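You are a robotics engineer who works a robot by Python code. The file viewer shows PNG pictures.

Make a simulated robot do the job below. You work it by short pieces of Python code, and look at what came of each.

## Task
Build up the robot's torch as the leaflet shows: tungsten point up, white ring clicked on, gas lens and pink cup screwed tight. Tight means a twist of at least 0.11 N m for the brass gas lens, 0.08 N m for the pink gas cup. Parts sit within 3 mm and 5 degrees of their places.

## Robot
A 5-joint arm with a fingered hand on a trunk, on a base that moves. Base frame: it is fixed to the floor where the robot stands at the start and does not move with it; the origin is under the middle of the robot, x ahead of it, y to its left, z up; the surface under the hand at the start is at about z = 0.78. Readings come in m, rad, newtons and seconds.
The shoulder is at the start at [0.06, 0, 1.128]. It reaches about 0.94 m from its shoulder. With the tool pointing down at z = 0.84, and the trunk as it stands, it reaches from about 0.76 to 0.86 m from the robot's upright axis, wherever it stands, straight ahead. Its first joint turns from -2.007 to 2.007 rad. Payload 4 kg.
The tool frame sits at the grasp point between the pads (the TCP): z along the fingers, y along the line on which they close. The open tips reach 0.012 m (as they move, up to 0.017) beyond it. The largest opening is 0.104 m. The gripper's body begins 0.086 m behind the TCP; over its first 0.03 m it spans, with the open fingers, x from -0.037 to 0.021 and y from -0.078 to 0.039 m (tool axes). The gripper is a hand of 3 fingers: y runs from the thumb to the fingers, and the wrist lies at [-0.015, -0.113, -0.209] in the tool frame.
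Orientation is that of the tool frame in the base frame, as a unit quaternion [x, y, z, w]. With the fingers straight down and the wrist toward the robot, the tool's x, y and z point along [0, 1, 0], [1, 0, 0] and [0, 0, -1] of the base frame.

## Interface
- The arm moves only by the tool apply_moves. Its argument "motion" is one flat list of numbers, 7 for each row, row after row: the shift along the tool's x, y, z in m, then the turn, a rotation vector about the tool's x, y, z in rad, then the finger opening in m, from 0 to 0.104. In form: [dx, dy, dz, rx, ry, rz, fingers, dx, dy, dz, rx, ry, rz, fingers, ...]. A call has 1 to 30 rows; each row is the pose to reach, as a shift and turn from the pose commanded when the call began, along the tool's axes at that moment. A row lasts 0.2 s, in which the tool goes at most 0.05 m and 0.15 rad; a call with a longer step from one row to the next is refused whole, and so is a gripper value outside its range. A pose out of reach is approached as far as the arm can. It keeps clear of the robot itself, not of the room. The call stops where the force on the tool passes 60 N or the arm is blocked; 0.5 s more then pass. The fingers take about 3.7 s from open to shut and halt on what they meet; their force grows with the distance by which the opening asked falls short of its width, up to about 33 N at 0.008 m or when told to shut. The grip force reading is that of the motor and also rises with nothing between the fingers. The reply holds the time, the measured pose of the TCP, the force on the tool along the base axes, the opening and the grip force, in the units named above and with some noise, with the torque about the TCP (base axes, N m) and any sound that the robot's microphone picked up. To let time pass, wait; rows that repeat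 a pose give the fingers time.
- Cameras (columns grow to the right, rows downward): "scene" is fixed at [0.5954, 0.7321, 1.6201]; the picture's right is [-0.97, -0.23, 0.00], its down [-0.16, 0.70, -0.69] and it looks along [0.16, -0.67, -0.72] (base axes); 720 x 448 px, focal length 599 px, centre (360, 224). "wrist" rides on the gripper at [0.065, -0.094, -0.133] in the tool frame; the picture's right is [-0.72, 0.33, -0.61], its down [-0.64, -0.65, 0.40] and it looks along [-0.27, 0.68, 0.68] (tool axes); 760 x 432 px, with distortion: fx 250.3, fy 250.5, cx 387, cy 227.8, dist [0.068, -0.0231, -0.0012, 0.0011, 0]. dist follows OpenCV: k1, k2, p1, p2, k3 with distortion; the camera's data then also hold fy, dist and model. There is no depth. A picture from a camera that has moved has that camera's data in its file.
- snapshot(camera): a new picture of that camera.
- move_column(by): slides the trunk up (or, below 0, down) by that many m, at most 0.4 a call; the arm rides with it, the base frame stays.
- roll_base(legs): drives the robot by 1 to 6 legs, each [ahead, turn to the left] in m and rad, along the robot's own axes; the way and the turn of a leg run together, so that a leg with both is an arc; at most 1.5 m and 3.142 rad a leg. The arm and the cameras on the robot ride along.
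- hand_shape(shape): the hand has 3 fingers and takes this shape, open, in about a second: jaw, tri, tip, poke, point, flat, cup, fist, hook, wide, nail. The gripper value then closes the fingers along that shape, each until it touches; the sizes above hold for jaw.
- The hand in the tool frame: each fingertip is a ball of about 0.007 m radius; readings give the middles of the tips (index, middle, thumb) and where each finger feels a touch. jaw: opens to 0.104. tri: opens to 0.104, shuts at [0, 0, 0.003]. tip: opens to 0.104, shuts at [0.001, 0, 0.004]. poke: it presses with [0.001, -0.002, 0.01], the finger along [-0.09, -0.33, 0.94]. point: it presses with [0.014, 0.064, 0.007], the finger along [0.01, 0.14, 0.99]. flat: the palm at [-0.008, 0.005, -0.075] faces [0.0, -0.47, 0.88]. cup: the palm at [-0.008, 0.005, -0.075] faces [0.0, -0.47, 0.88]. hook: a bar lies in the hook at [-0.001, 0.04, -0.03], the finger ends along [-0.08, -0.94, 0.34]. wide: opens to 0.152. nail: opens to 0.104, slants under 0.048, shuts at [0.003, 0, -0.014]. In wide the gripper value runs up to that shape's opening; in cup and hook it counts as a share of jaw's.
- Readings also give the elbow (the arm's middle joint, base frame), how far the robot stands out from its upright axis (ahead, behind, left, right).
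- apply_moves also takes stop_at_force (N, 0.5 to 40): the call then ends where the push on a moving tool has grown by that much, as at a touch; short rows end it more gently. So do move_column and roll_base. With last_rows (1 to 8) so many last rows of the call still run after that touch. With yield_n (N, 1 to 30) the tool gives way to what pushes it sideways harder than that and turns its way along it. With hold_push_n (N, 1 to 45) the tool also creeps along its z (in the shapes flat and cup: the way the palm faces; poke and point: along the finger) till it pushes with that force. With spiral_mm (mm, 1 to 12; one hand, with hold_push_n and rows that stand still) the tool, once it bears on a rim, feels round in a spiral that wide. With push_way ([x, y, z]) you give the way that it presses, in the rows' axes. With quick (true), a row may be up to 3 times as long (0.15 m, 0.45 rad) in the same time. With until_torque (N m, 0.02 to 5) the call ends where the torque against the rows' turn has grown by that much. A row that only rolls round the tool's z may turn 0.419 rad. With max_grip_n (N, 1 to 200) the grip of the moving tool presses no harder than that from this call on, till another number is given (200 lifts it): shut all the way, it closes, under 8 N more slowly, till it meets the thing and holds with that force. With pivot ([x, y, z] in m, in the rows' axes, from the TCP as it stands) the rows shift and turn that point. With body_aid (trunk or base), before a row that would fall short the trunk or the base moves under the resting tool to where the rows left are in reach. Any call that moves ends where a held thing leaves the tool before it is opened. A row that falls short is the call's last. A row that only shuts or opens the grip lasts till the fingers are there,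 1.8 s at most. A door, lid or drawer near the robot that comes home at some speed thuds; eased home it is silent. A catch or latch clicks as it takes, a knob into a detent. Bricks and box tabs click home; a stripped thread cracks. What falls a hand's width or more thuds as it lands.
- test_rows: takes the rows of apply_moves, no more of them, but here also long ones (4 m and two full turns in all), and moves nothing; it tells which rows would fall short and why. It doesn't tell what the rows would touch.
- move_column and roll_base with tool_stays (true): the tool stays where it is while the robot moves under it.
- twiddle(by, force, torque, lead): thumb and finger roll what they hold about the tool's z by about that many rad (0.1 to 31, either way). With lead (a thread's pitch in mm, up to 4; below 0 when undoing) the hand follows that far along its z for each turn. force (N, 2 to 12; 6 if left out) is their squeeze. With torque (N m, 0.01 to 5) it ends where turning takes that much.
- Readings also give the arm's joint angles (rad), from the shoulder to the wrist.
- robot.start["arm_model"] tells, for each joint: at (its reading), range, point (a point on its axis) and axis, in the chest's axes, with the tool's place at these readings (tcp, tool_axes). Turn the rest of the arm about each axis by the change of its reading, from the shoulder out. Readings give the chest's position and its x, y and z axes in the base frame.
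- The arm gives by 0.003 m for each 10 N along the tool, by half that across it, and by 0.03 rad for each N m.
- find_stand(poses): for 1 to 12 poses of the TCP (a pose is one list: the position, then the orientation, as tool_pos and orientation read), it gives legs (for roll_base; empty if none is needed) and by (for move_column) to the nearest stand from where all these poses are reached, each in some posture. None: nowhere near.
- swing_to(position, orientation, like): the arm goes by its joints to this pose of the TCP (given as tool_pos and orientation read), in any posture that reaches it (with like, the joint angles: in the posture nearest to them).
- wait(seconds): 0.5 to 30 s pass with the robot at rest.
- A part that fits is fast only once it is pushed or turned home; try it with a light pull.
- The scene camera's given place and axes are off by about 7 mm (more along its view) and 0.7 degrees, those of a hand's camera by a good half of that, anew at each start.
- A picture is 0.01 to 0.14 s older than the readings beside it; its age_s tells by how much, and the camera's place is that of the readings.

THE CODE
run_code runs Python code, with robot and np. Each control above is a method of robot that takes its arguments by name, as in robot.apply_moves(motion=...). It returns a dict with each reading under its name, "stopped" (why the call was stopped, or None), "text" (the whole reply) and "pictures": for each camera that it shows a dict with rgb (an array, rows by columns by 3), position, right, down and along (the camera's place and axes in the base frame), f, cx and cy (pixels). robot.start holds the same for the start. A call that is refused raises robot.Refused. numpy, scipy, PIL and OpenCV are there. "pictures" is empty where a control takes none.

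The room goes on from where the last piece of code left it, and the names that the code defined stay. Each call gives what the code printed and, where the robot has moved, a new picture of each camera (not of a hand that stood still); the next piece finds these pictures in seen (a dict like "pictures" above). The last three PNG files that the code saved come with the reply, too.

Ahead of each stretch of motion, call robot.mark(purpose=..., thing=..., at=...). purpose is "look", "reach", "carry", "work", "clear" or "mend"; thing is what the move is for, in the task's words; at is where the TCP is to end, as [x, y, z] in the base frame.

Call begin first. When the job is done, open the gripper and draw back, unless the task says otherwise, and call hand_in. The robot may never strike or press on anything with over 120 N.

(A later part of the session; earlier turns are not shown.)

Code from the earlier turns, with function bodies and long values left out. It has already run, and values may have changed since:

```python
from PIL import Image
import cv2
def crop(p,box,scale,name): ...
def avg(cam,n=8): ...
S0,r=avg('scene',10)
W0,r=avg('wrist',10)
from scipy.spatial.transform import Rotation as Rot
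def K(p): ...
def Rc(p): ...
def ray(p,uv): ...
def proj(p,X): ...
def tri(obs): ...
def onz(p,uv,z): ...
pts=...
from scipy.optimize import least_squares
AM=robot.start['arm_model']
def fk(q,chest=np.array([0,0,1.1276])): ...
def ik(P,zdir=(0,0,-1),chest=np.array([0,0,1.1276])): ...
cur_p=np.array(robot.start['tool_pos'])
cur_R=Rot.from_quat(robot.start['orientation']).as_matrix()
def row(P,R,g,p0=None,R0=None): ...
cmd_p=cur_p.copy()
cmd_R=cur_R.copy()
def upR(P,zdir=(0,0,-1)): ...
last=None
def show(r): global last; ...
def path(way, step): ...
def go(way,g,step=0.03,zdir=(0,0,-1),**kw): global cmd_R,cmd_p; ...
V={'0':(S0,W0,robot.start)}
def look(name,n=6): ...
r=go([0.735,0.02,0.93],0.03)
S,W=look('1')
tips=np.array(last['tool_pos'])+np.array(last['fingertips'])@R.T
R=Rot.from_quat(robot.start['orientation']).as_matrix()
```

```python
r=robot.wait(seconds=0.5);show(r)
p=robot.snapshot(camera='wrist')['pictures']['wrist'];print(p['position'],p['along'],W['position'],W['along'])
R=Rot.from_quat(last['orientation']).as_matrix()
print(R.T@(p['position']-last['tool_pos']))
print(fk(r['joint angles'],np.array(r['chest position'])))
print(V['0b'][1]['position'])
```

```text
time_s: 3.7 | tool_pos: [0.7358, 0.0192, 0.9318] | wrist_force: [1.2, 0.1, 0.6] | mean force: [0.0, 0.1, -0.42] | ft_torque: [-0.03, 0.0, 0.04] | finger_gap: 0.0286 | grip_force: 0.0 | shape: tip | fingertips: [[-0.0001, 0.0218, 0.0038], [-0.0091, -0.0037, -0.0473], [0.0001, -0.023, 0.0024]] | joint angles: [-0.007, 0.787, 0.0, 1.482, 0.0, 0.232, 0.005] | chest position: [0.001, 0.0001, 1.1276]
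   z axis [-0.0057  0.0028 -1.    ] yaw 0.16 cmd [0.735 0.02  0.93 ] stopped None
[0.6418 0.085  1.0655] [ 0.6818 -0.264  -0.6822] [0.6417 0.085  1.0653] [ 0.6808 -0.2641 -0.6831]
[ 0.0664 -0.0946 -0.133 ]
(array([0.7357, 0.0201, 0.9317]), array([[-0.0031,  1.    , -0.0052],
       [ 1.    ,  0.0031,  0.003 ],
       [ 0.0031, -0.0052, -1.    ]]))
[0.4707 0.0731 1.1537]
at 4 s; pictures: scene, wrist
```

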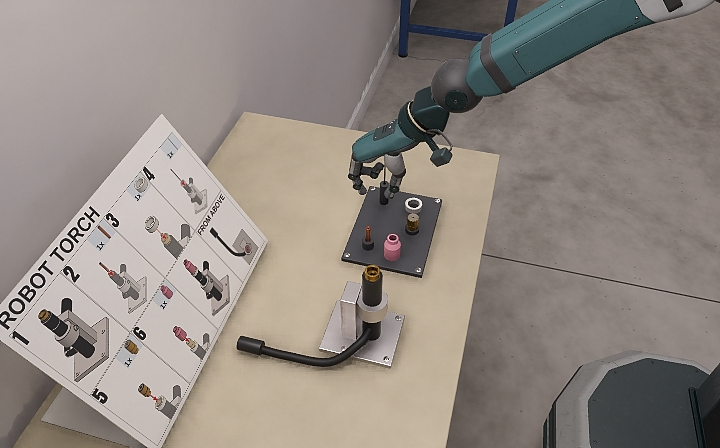

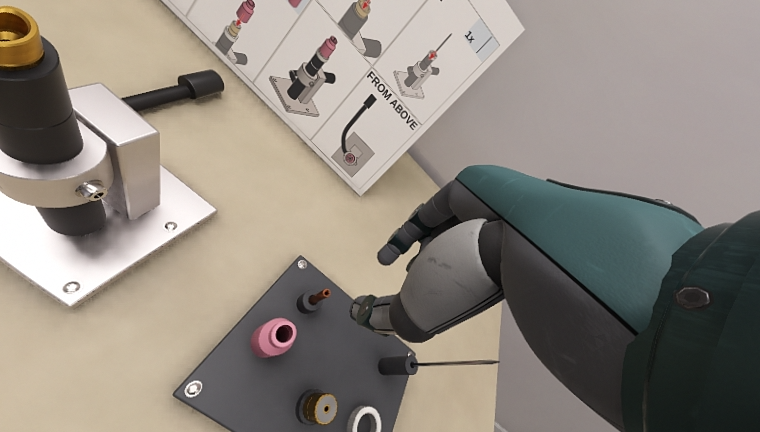

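```python
from PIL import ImageDraw
def sheet(items,name,half=14,scale=12,cols=4):
    # items: (picture,(u,v),label); cross-hair ticks at the guess
    n=len(items);w=2*half*scale;rows=(n+cols-1)//cols
    out=Image.new('RGB',(cols*w,rows*w))
    for i,(p,uv,lab) in enumerate(items):
        M=np.array([[1/scale,0,uv[0]-half-0.5+0.5/scale],[0,1/scale,uv[1]-half-0.5+0.5/scale]])
        im=Image.fromarray(cv2.warpAffine(p['rgb'],M,(w,w),flags=cv2.INTER_CUBIC|cv2.WARP_INVERSE_MAP))
        d=ImageDraw.Draw(im);c=w/2
        d.line([c-5,c,c+5,c],fill=(0,255,0));d.line([c,c-5,c,c+5],fill=(0,255,0))
        d.text((3,3),'%s %.1f %.1f'%(lab,uv[0],uv[1]),fill=(255,0,0));d.rectangle([0,0,w-1,w-1],outline=(0,0,255))
        out.paste(im,((i%cols)*w,(i//cols)*w))
    out.save(name)
W1=V['1'][1];S1=V['1'][0];Sb,Wb=V['0b'][:2]
sheet([(W0,(166,150.5),'pA'),(W0,(221,195.5),'pB'),(W0,(258.3,172.3),'pC'),(W0,(241.2,70.5),'torch'),
(S0,(386.4,358.8),'pA'),(S0,(398,318.2),'pB'),(S0,(372.5,271),'torch'),(S0,(347.4,255),'s2'),
(W1,(72,286),'pB'),(W1,(171.5,225.5),'pC'),(W1,(194.5,387.5),'s1'),(Wb,(396,220),'idx'),
(Sb,(448,157),'idx'),(Sb,(526,165),'th'),(S1,(362.9,191),'idx'),(S1,(388.75,194.6),'th')],'a.png')
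sheet([(W0,(151.5,150),'cA'),(W0,(221,203.5),'cB'),(W0,(279.3,166),'cC'),(W0,(269.5,255),'t1'),
(W0,(327,198.5),'t2'),(W1,(71.5,303),'cB'),(W1,(217,209),'cC'),(W1,(173.5,393),'t1'),(W1,(301.25,254.4),'t2'),
(S0,(390.5,365),'cA'),(S0,(404.5,315.5),'cB'),(S0,(422,275),'t1'),(S0,(341.5,258),'t2'),
(W0,(471,54),'L1'),(W1,(525.5,28),'L1'),(S0,(162,114),'L1')],'b.png')
```

```text
at 4 s; pictures: a.png, b.png
```

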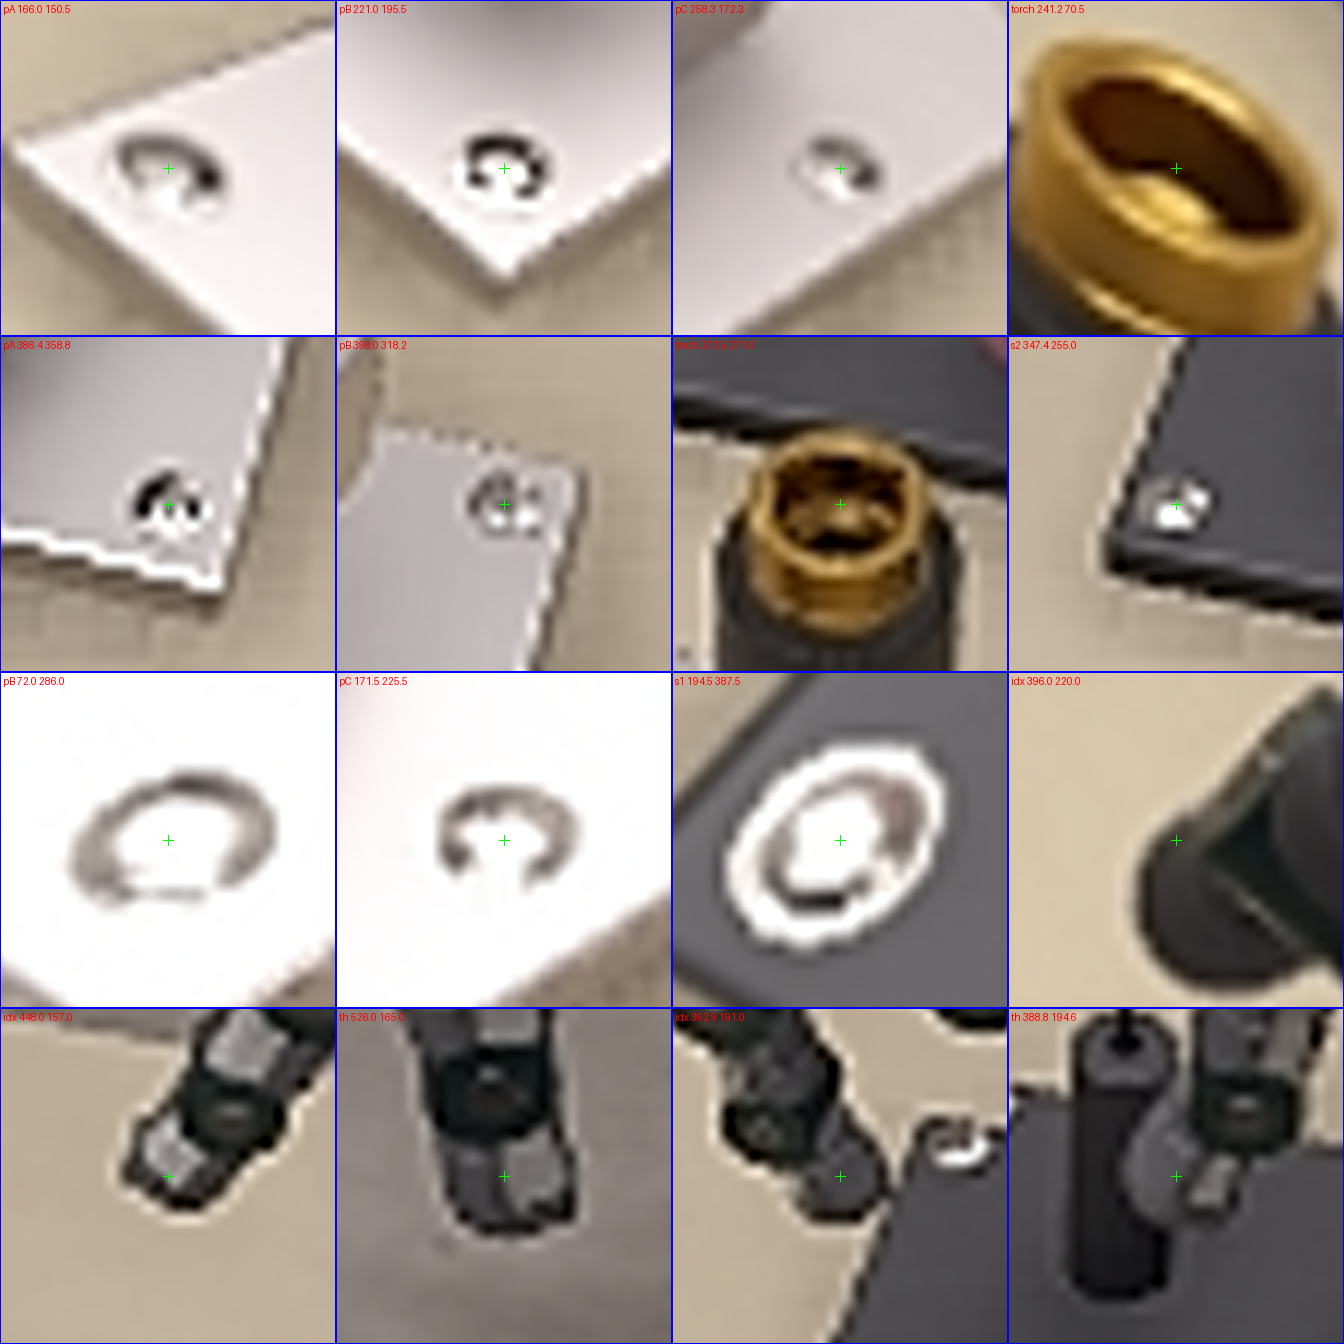

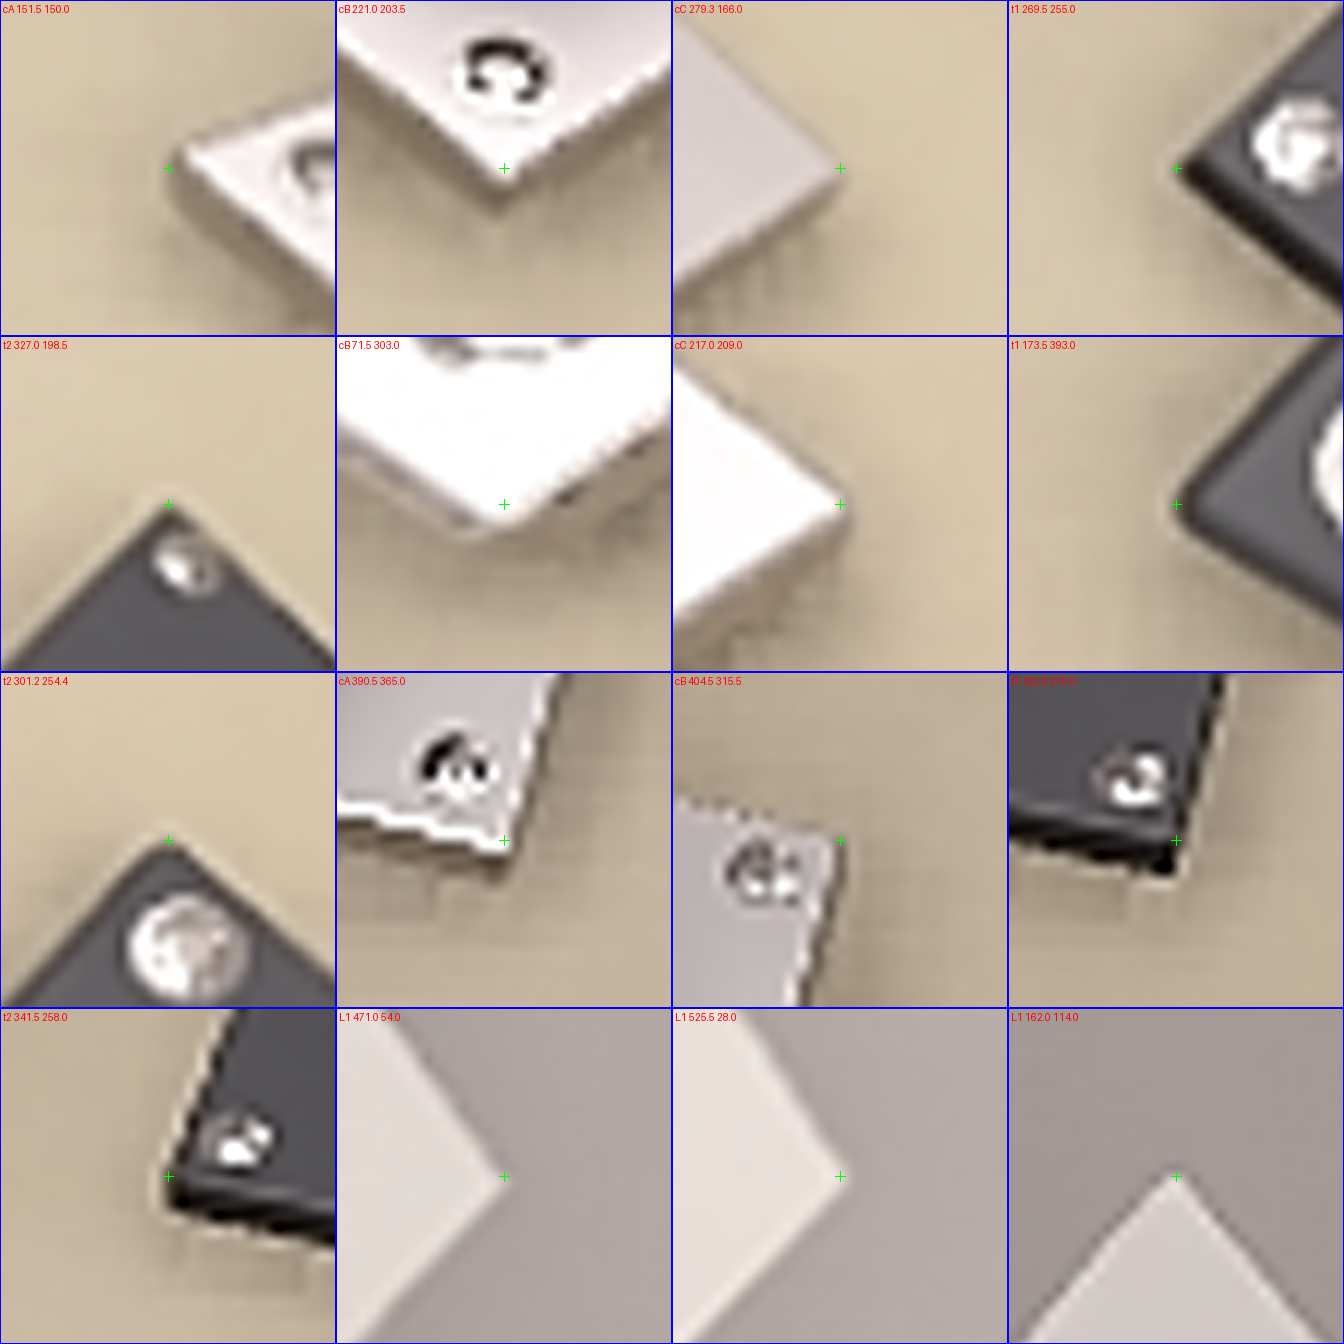

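```python
OBS={'S':{},'0':{},'1':{}}
for k,(a,b) in pts.items(): OBS['S'][k]=a;OBS['0'][k]=b
OBS['0'].update(pA=(166,151),pB=(221,196),pC=(258,172.5),torch=(241.5,69.6),L1=(471.2,54.2))
OBS['S'].update(pA=(386.5,359.1),pB=(398.2,318.2),torch=(372.4,270.7),L1=(162,113.5),wtip=(385.6,142.3))
OBS['1'].update(pB=(72.5,286.3),pC=(171.8,225.5),screw1=(194.1,387.8),L1=(525.7,28),collet=(327,292.1),screw2=(303,263.4),cup=(284.75,332.75),lens=(327,408),whold=(412.7,364.2),wtip=(499.7,361.3))
del OBS['0']['screw3'],OBS['S']['screw3']
TIPW=[(np.array([0.0013,0.0577,0.0028]),(400.4,224.9)),(np.array([-0.0001,0.0218,0.0038]),(386.0,256.6))]
TIPS=[('0',np.array([0.0013,0.0577,0.0028]),(449,156.2)),('0',np.array([0.0003,-0.0583,0.0019]),(525.4,165.6)),
      ('1',np.array([-0.0001,0.0218,0.0038]),(362.9,191.0)),('1',np.array([0.0001,-0.023,0.0024]),(388.75,194.6))]
def rv(v): return Rot.from_rotvec(v).as_matrix()
def tpose(r): return np.array(r['tool_pos']),Rot.from_quat(r['orientation']).as_matrix()
M_t=np.array([0.0654,-0.0944,-0.1334])
M_R=Rot.from_matrix([tpose(V[k][2])[1].T@Rc(V[k][1]) for k in('0','1')]).mean().as_matrix()
def mkcam(p,pos,R):
    q=dict(p);q['position']=pos;q['right'],q['down'],q['along']=R.T;return q
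def fproj(p,pos,R,X):
    c=(np.atleast_2d(X)-pos)@R;x=c[:,0]/c[:,2];y=c[:,1]/c[:,2]
    if 'dist' in p:
        k1,k2,p1,p2,k3=p['dist'];r2=x*x+y*y;a=1+k1*r2+k2*r2*r2
        x,y=x*a+2*p1*x*y+p2*(r2+2*x*x),y*a+p1*(r2+2*y*y)+2*p2*x*y
    return np.c_[p['f']*x+p['cx'],p.get('fy',p['f'])*y+p['cy']]
L={}
def BA(verbose=True):
    global CS,CW,TP,MT,MR
    views=[v for v in OBS if v!='S']
    names=[n for n in sorted({n for v in OBS for n in OBS[v]}) if sum(n in OBS[v] for v in OBS)>1]
    X0=np.array([L[n] if n in L else tri([(S0 if v=='S' else V[v][1],OBS[v][n]) for v in OBS if n in OBS[v]])[0] for n in names])
    SR=Rc(S0);T0={v:tpose(V[v][2]) for v in views}
    def un(x):
        s=(S0['position']+x[:3],rv(x[3:6])@SR);m=(M_t+x[6:9],rv(x[9:12])@M_R)
        T={v:(T0[v][0]+x[12+6*i:15+6*i],rv(x[15+6*i:18+6*i])@T0[v][1]) for i,v in enumerate(views)}
        return s,m,T,dict(zip(names,X0+x[12+6*len(views):].reshape(-1,3)))
    def f(x,rep=False):
        s,m,T,X=un(x);res=[x[:3]/0.006,x[3:6]/0.01,x[6:9]/0.003,x[9:12]/0.006]
        for i,v in enumerate(views): res+=[x[12+6*i:15+6*i]/0.0008,x[15+6*i:18+6*i]/0.002]
        for v in OBS:
            ns=[n for n in OBS[v] if n in X]
            c=(S0,*s) if v=='S' else (W0,T[v][0]+T[v][1]@m[0],T[v][1]@m[1])
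            e=fproj(*c,np.array([X[n] for n in ns]))-np.array([OBS[v][n] for n in ns]);res.append(e.ravel()/0.3)
            if rep: print(v,' '.join('%s(%.1f,%.1f)'%(n,*k) for n,k in zip(ns,e) if not n.startswith('_')),'rms %.2f'%np.sqrt((e**2).mean()))
        for t,uv in TIPW:
            e=fproj(W0,*m,t)[0]-uv;res.append(e/0.5)
            if rep: print('tipw',e)
        for v,t,uv in TIPS:
            e=fproj(S0,*s,T[v][0]+T[v][1]@t)[0]-uv;res.append(e/0.5)
            if rep: print('tips',e)
        res.append([(X['pA'][2]-X['pB'][2])/2e-4,(X['pC'][2]-X['pB'][2])/2e-4,(X['screw1'][2]-X['screw2'][2])/2e-4])
        return np.concatenate(res)
    so=least_squares(f,np.zeros(12+6*len(views)+X0.size),loss='soft_l1',f_scale=2,x_scale=1e-3)
    if verbose: f(so.x,True)
    s,m,T,X=un(so.x);L.update(X);TP=T;MT,MR=m
    CS=mkcam(S0,*s);CW={v:mkcam(V[v][1],T[v][0]+T[v][1]@m[0],T[v][1]@m[1]) for v in views}
    print('scene',so.x[:6],'mount',so.x[6:12])
    for i,v in enumerate(views): print('view',v,T[v][0],so.x[12+6*i:18+6*i])
    for n in names:
        if not n.startswith('_'): print(n,X[n])
BA()
```

```text
S collet(-0.0,0.0) cup(0.1,0.0) lens(0.3,-0.1) ring(0.1,0.1) whold(0.1,0.0) screw1(-0.0,-0.1) screw2(-0.4,-0.2) torch(0.1,0.2) pA(-0.1,-0.1) pB(-0.1,0.1) L1(-0.0,-0.0) wtip(-0.0,0.1) rms 0.12
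0 collet(-0.3,-0.1) cup(0.1,0.1) lens(-0.1,0.1) ring(0.1,-0.0) whold(0.2,0.0) screw1(0.2,0.0) screw2(-0.0,0.1) torch(0.1,-0.1) pA(-0.1,0.1) pB(-0.2,-0.2) pC(0.5,-0.1) L1(-0.2,0.1) rms 0.16
1 pB(0.1,0.1) pC(-0.2,0.0) screw1(-0.1,-0.0) L1(0.1,-0.0) collet(0.2,0.1) screw2(-0.2,0.1) cup(-0.0,-0.1) lens(0.0,-0.1) whold(-0.1,-0.0) wtip(0.0,0.0) rms 0.10
tipw [-0.572  -0.2727]
tipw [0.2841 0.2335]
tips [-0.2002 -0.1394]
tips [-0.3376 -0.1219]
tips [0.0497 0.1993]
tips [ 0.4327 -0.3267]
scene [ 0.0017  0.0044 -0.0021  0.0023 -0.0093 -0.0103] mount [-0.0016  0.001  -0.0006  0.0003  0.0003 -0.0055]
view 0 [0.565  0.0061 1.0195] [ 0.0003 -0.0004  0.0003 -0.0001  0.0005 -0.0014]
view 1 [0.7352 0.0195 0.9313] [-0.0003  0.0004 -0.0002  0.0003 -0.0006  0.0015]
L1 [1.0828 0.0342 1.0487]
collet [0.7475 0.0212 0.8414]
cup [0.7004 0.0332 0.8386]
lens [ 0.6743 -0.0344  0.8279]
pA [0.671  0.2457 0.7909]
pB [0.6663 0.1661 0.7909]
pC [0.7366 0.162  0.7908]
ring [ 0.682  -0.0964  0.8019]
screw1 [0.6488 0.058  0.7926]
screw2 [0.7807 0.0502 0.7926]
torch [0.7026 0.2047 0.9521]
whold [ 0.7408 -0.0989  0.8417]
wtip [ 0.7414 -0.1011  0.9397]
at 4 s; pictures: none, as the robot has not moved
```

```python
robot.mark(purpose='reach',thing='copper collet',at=[0.7475,0.0212,0.8395])
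r=go([[0.7472,0.0213,0.875],[0.7472,0.0213,0.839]],0.024,step=0.015)
r=robot.wait(seconds=0.5);show(r)
S,W=look('2')
def predcam(v):
    p,R=tpose(V[v][2]);return mkcam(V[v][1],p+R@MT,R@MR)
def guess(v,name='a.png'):
    c=predcam(v);it=[]
    for n,X in L.items():
        if n.startswith('_'): continue
        uv=proj(c,X)[0]
        if (X-c['position'])@c['along']>0.02 and 5<uv[0]<755 and 5<uv[1]<427: it.append((c,uv,n))
    sheet(it,name);return {n:uv for _,uv,n in it}
G=guess('2');print(G)
crop(W,(310,230,450,340),9,'b.png');crop(S,(335,190,405,260),14,'c.png')
```

```text
time_s: 5.8 | tool_pos: [0.7466, 0.0213, 0.8395] | wrist_force: [-0.1, -0.3, 0.0] | ft_torque: [-0.01, 0.03, -0.01] | finger_gap: 0.0212 | grip_force: 0.0 | shape: tip | fingertips: [[-0.0003, 0.0193, 0.0042], [-0.0091, -0.0037, -0.0473], [-0.0011, -0.0191, 0.0026]] | joint angles: [-0.009, 0.993, 0.0, 1.396, 0.0, 0.112, 0.005] | joints allow a turn about the tool's z of: [0.0, 0.0] | chest position: [0.001, 0.0001, 1.1276]
   z axis [-0.0057  0.0028 -1.    ] yaw 0.16 cmd [0.7472 0.0213 0.839 ] stopped None
time_s: 6.3 | tool_pos: [0.7466, 0.0214, 0.8394] | wrist_force: [-1.1, 1.1, 0.1] | mean force: [0.24, 0.21, -0.23] | ft_torque: [0.01, 0.02, 0.01] | finger_gap: 0.0212 | grip_force: 0.1 | shape: tip | fingertips: [[-0.0003, 0.0193, 0.0042], [-0.0091, -0.0037, -0.0473], [-0.0011, -0.0191, 0.0026]] | joint angles: [-0.009, 0.993, 0.0, 1.396, 0.0, 0.11, 0.005] | chest position: [0.001, 0.0001, 1.1276]
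   z axis [-0.0057  0.0028 -1.    ] yaw 0.16 cmd [0.7472 0.0213 0.839 ] stopped None
{'collet': array([381.4614, 276.5821]), 'cup': array([332.0245, 333.111 ]), 'pA': array([ 11.5419, 155.6831]), 'pB': array([  5.6829, 257.0947]), 'pC': array([162.9757, 179.1449]), 'screw1': array([196.8202, 418.5062]), 'screw2': array([337.6109, 242.1819]), 'whold': array([491.7771, 377.2292]), 'wtip': array([670.8906, 380.1384])}
at 6 s; pictures: scene, wrist, a.png, b.png, c.png
```

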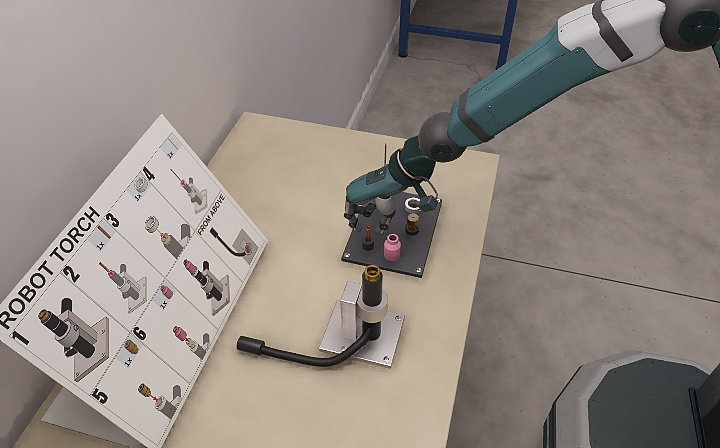

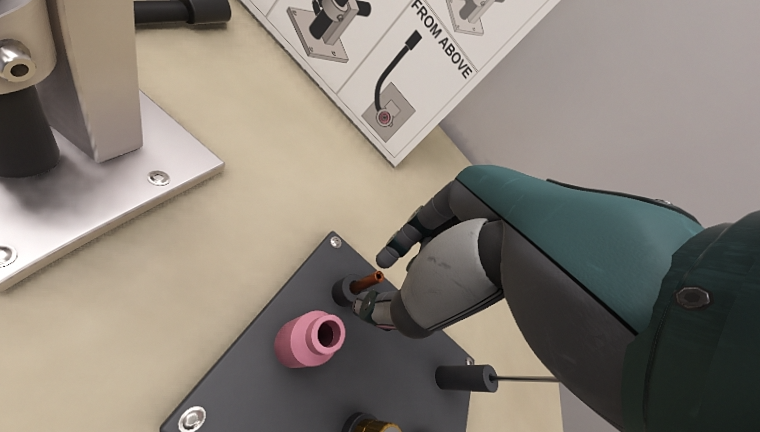

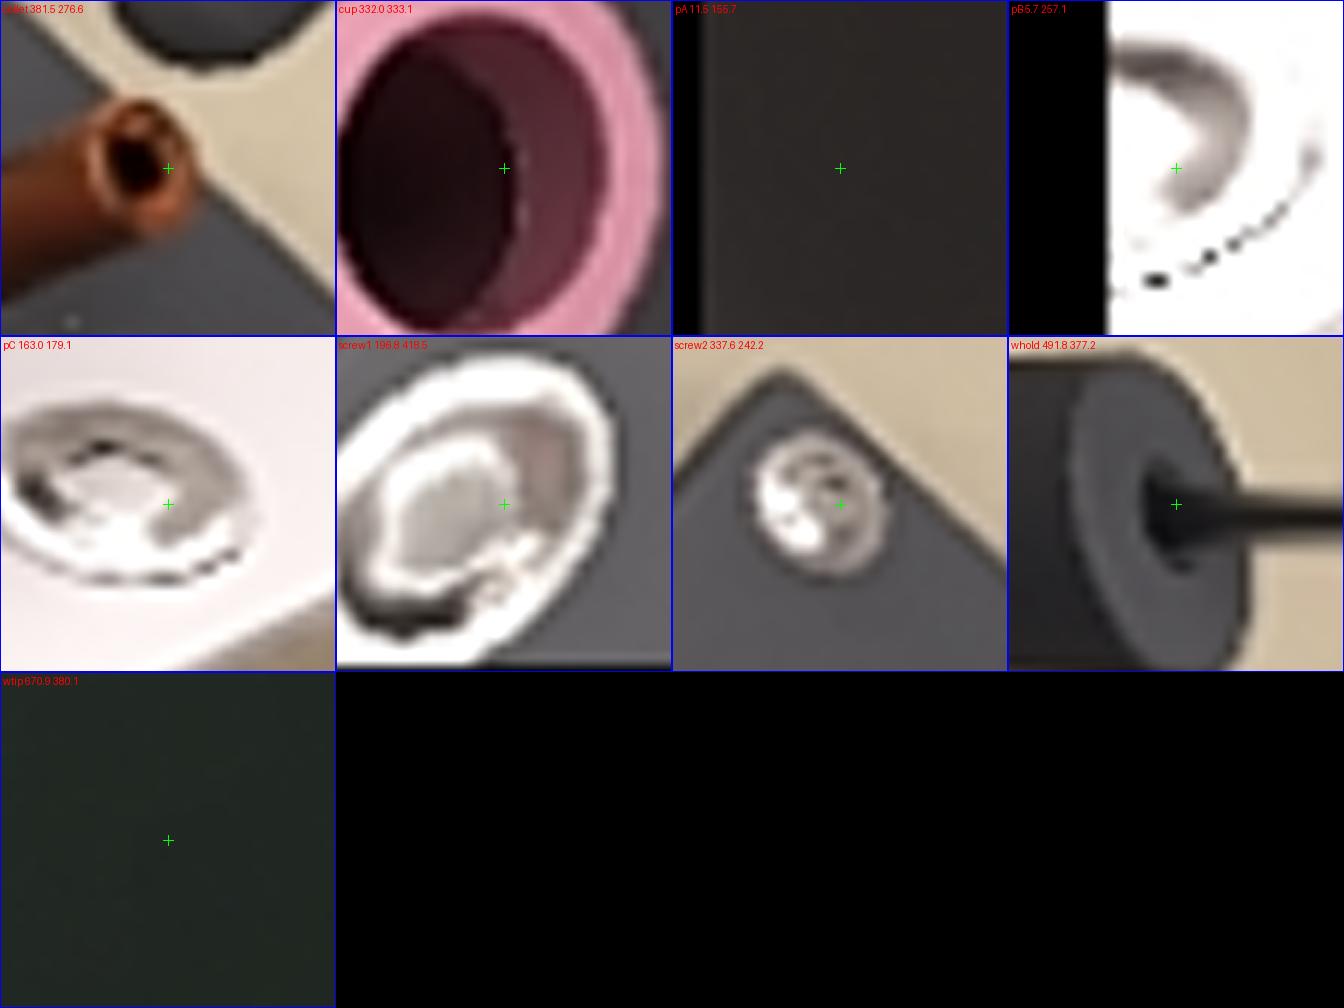

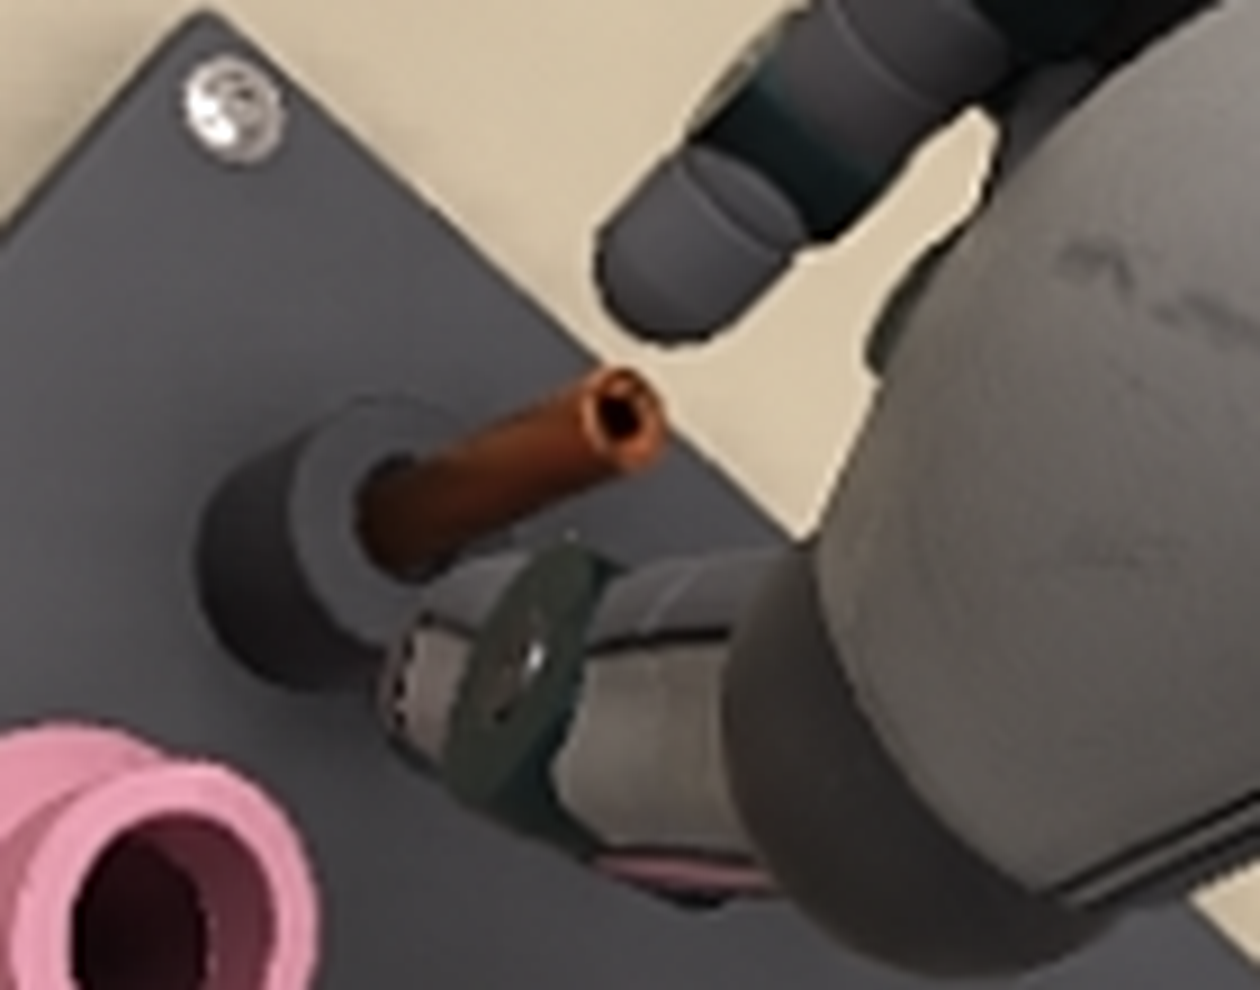

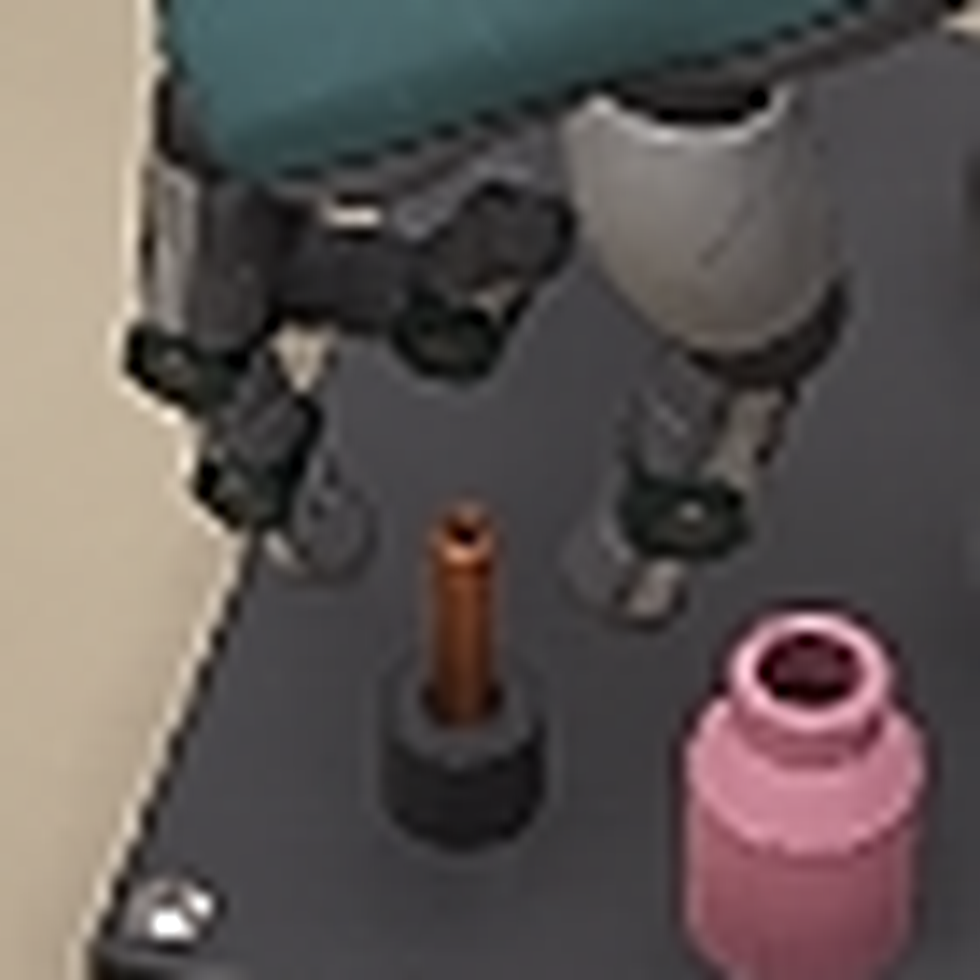

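```python
OBS['2']=dict(collet=(379.1,276.2),cup=(329.6,333.7),pC=(159.0,178.2),screw1=(192.7,419.8),screw2=(335.9,242.0),whold=(491.4,378.1))
TIPW.append((np.array([-0.0003,0.0193,0.0042]),(384.55,260.0)))
TIPS+=[('2',np.array([-0.0003,0.0193,0.0042]),(357.9,227.9)),('2',np.array([-0.0011,-0.0191,0.0026]),(379.3,230.7))]
BA()
for v in '012':
    p,R=tpose(V[v][2]);print(v,R.T@(V[v][1]['position']-p),Rot.from_matrix(Rc(V[v][1])@M_R.T@R.T).as_rotvec(),fk(V[v][2]['joint angles'],np.array(V[v][2]['chest position']))[0]-p)
print(TP['2'][1].T@(L['collet']-TP['2'][0]))
```

```text
S collet(-0.1,0.2) cup(0.1,-0.1) lens(0.2,-0.1) ring(0.1,0.1) whold(0.2,-0.0) screw1(-0.0,-0.1) screw2(-0.3,-0.2) torch(0.1,0.1) pA(-0.1,-0.1) pB(-0.1,0.1) L1(-0.0,0.0) wtip(-0.0,0.1) rms 0.13
0 collet(-0.4,-0.2) cup(0.1,0.1) lens(-0.1,0.1) ring(0.1,-0.0) whold(0.2,-0.1) screw1(0.2,0.1) screw2(0.0,0.2) torch(0.1,-0.0) pA(-0.1,0.0) pB(-0.2,-0.2) pC(0.4,-0.1) L1(-0.2,0.1) rms 0.17
1 pB(0.1,0.1) pC(-0.2,-0.0) screw1(-0.0,-0.1) L1(0.1,-0.0) collet(-0.0,-0.0) screw2(-0.2,0.1) cup(0.1,0.0) lens(0.0,-0.1) whold(-0.0,0.1) wtip(0.0,0.0) rms 0.10
2 collet(0.2,0.1) cup(-0.1,-0.1) pC(0.0,0.0) screw1(-0.1,0.0) screw2(0.0,-0.0) whold(-0.1,-0.1) rms 0.10
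tipw [-0.6458 -0.17  ]
tipw [0.0879 0.3957]
tipw [ 0.2898 -0.2273]
tips [-0.1791 -0.1938]
tips [-0.2524 -0.0644]
tips [0.1428 0.2157]
tips [ 0.5599 -0.2685]
tips [-0.0053  0.2941]
tips [-0.2859 -0.2857]
scene [ 0.0021  0.0033 -0.0022  0.0031 -0.0078 -0.0096] mount [-0.0022  0.0014 -0.0007  0.0016  0.0024 -0.007 ]
view 0 [0.565  0.0062 1.0195] [ 0.0003 -0.0003  0.0003 -0.      0.0006 -0.0011]
view 1 [0.7347 0.02   0.9313] [-0.0008  0.0009 -0.0002  0.0004 -0.0004  0.0015]
view 2 [0.747  0.0208 0.8393] [ 0.0004 -0.0006 -0.0001  0.0001 -0.0002 -0.0002]
L1 [1.0821 0.0349 1.0481]
collet [0.7472 0.022  0.8413]
cup [0.7    0.0337 0.8391]
lens [ 0.6741 -0.0337  0.8283]
pA [0.6704 0.2461 0.7915]
pB [0.6658 0.1665 0.7915]
pC [0.7359 0.1626 0.7915]
ring [ 0.6817 -0.0953  0.8025]
screw1 [0.6485 0.0586 0.793 ]
screw2 [0.78  0.051 0.793]
torch [0.7023 0.2049 0.9524]
whold [ 0.7402 -0.0976  0.8424]
wtip [ 0.7412 -0.1002  0.9398]
0 [ 0.0651 -0.0943 -0.1351] [-0.0009  0.0004 -0.0007] [0.0005 0.0001 0.0001]
1 [ 0.0665 -0.0944 -0.1331] [ 0.0009 -0.0004  0.0007] [-0.0001  0.001  -0.0005]
2 [ 0.0652 -0.095  -0.132 ] [ 0.0004 -0.0009  0.002 ] [ 0.0014  0.0001 -0.0005]
[ 0.0012  0.0002 -0.002 ]
at 6 s; pictures: none, as the robot has not moved
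```

```python
def grip(g,n=2,**kw):
    r=robot.apply_moves(motion=[0,0,0,0,0,0,g]*n,**kw);show(r);return r
r=go(cmd_p+[0.0002,0.0012,0],0.012)
r=grip(0.0,max_grip_n=14)
S,W=look('3')
crop(W,(310,230,450,340),9,'b.png');crop(S,(335,190,405,260),14,'c.png')
```

```text
time_s: 6.9 | tool_pos: [0.7465, 0.0221, 0.8381] | wrist_force: [0.2, -0.6, -0.2] | ft_torque: [0.0, 0.02, 0.03] | finger_gap: 0.0159 | grip_force: 14.3 | shape: tip | fingertips: [[0.0016, 0.0094, 0.0018], [-0.0089, -0.0036, -0.0478], [0.0, -0.0086, 0.0004]] | touch: [[0.0, 0.0043, 0.0017], -, [-0.0024, -0.0027, 0.0009]] | joint angles: [-0.01, 0.995, 0.0, 1.393, 0.0, 0.113, 0.007] | joints allow a turn about the tool's z of: [0.0, 0.0] | chest position: [0.001, 0.0001, 1.1276]
   z axis [-0.0057  0.0028 -1.    ] yaw 0.32 cmd [0.7474 0.0225 0.839 ] stopped None
time_s: 7.8 | tool_pos: [0.7479, 0.0244, 0.8386] | wrist_force: [-0.5, 4.1, 0.2] | mean force: [-0.32, 2.22, 0.36] | ft_torque: [0.02, -0.02, 0.0] | finger_gap: 0.0089 | grip_force: 0.1 | shape: tip | fingertips: [[0.0023, 0.0033, 0.0015], [-0.0094, -0.0032, -0.0564], [0.002, -0.005, 0.0012]] | joint angles: [-0.01, 0.995, 0.0, 1.393, 0.0, 0.113, 0.009] | joints allow a turn about the tool's z of: [0.0, 0.0] | chest position: [0.0009, 0.0004, 1.1276]
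   z axis [-0.0057  0.0028 -1.    ] yaw 0.32 cmd [0.7474 0.0225 0.839 ] stopped None
at 8 s; pictures: scene, wrist, b.png, c.png
```

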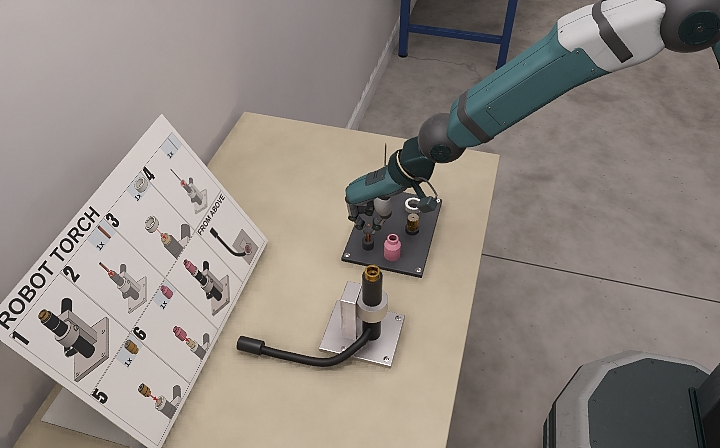

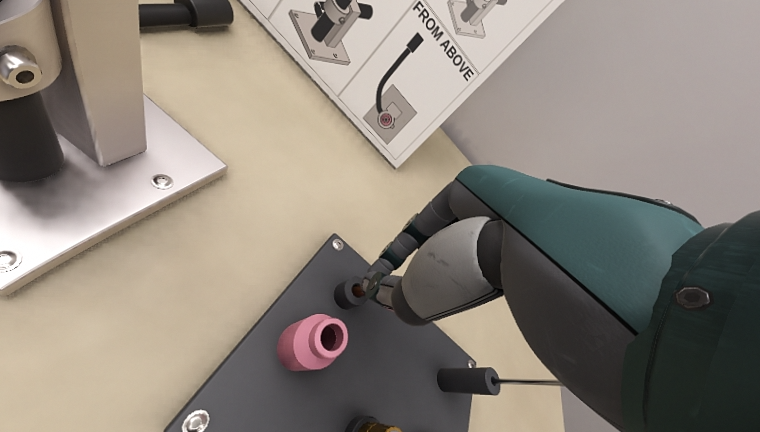

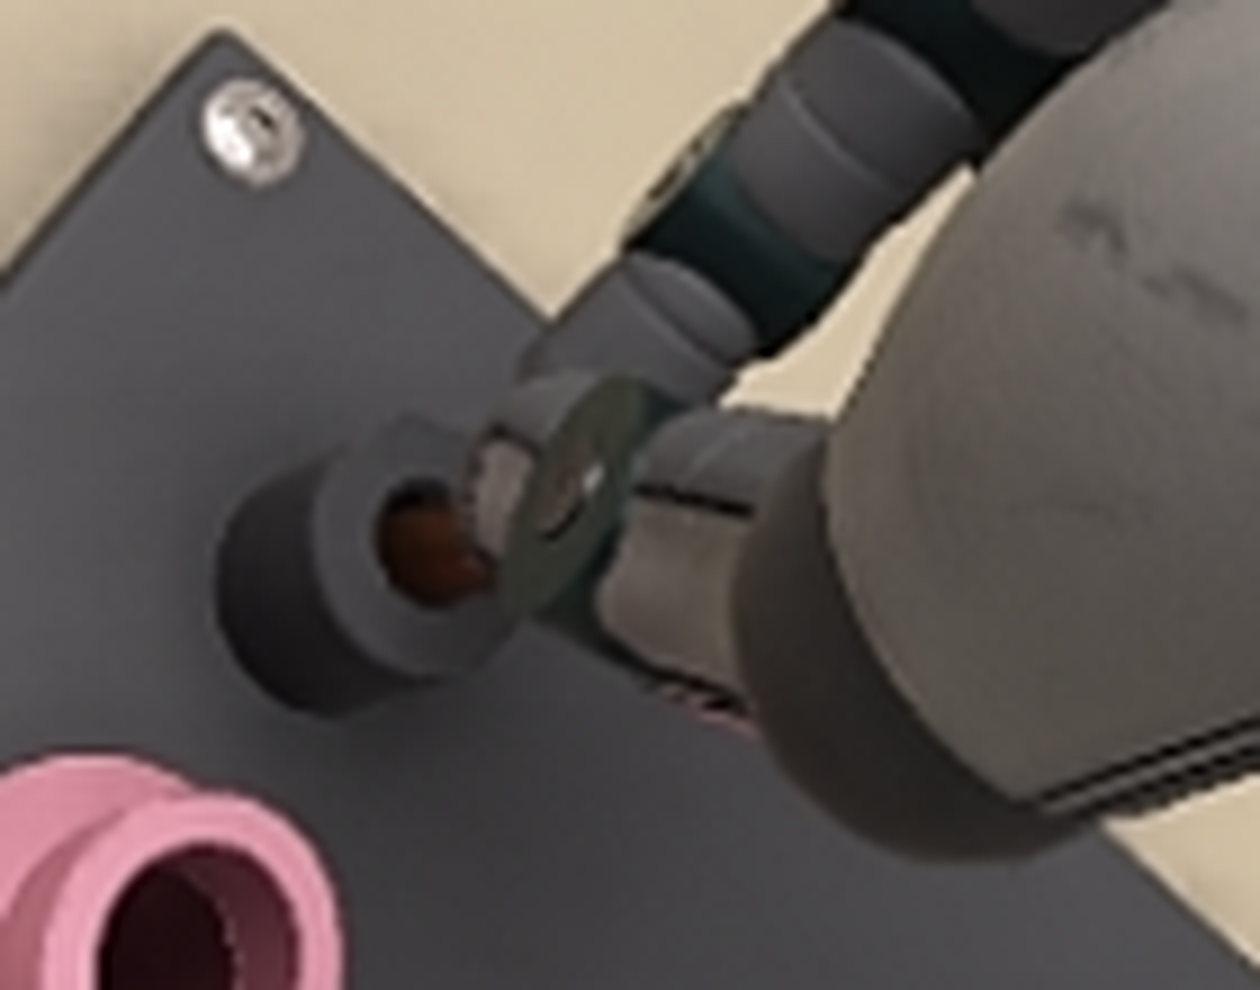

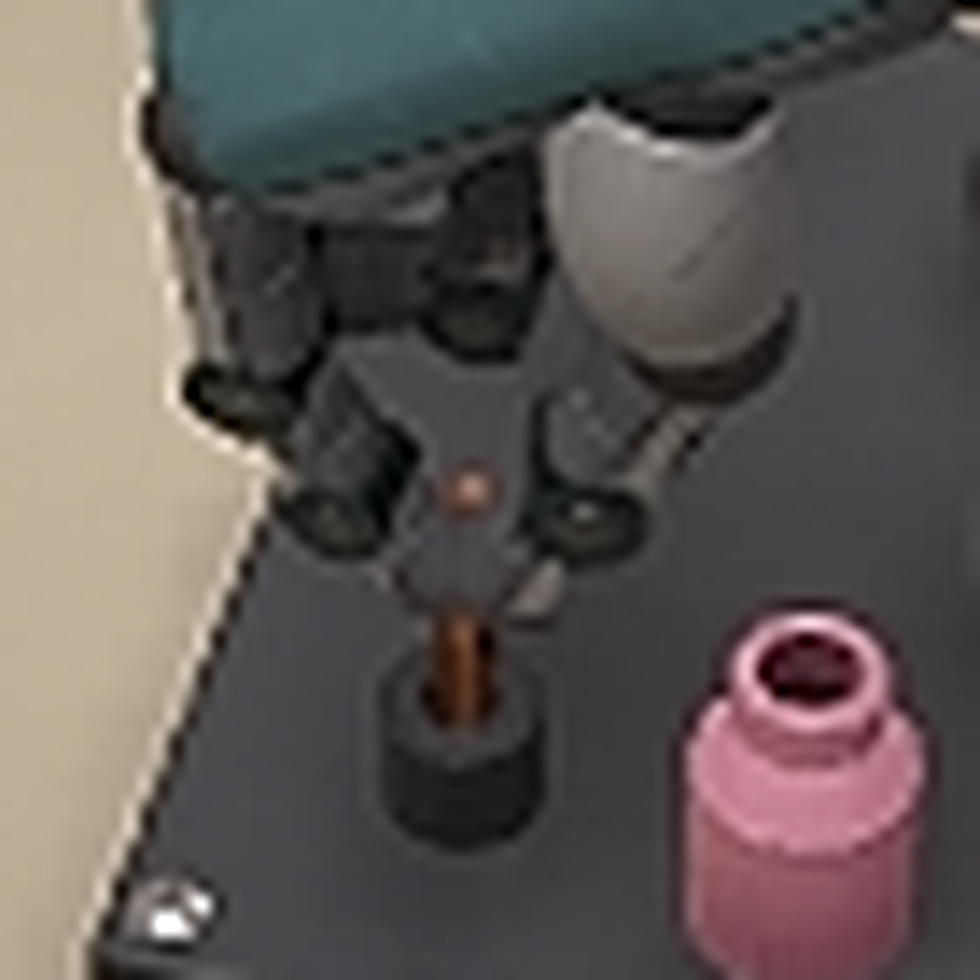

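```python
robot.mark(purpose='mend',thing='copper collet',at=[float(x) for x in cmd_p])
r=grip(0.02,max_grip_n=5)
S,W=look('4')
G=guess('4')
crop(W,(310,230,450,340),9,'b.png');crop(S,(335,190,405,260),14,'c.png')
```

```text
time_s: 8.7 | tool_pos: [0.7477, 0.0222, 0.8381] | wrist_force: [0.2, 0.1, 0.8] | mean force: [-0.03, 0.86, 0.26] | ft_torque: [0.03, 0.05, 0.0] | finger_gap: 0.0209 | grip_force: 0.0 | shape: tip | fingertips: [[-0.0003, 0.017, 0.0039], [-0.008, -0.0041, -0.0477], [0.0006, -0.0195, 0.0036]] | joint angles: [-0.01, 0.995, 0.0, 1.393, 0.0, 0.113, 0.007] | joints allow a turn about the tool's z of: [0.0, 0.0] | chest position: [0.001, 0.0001, 1.1276]
   z axis [-0.0057  0.0028 -1.    ] yaw 0.16 cmd [0.7474 0.0225 0.839 ] stopped None
at 9 s; pictures: scene, wrist, a.png, b.png, c.png
```

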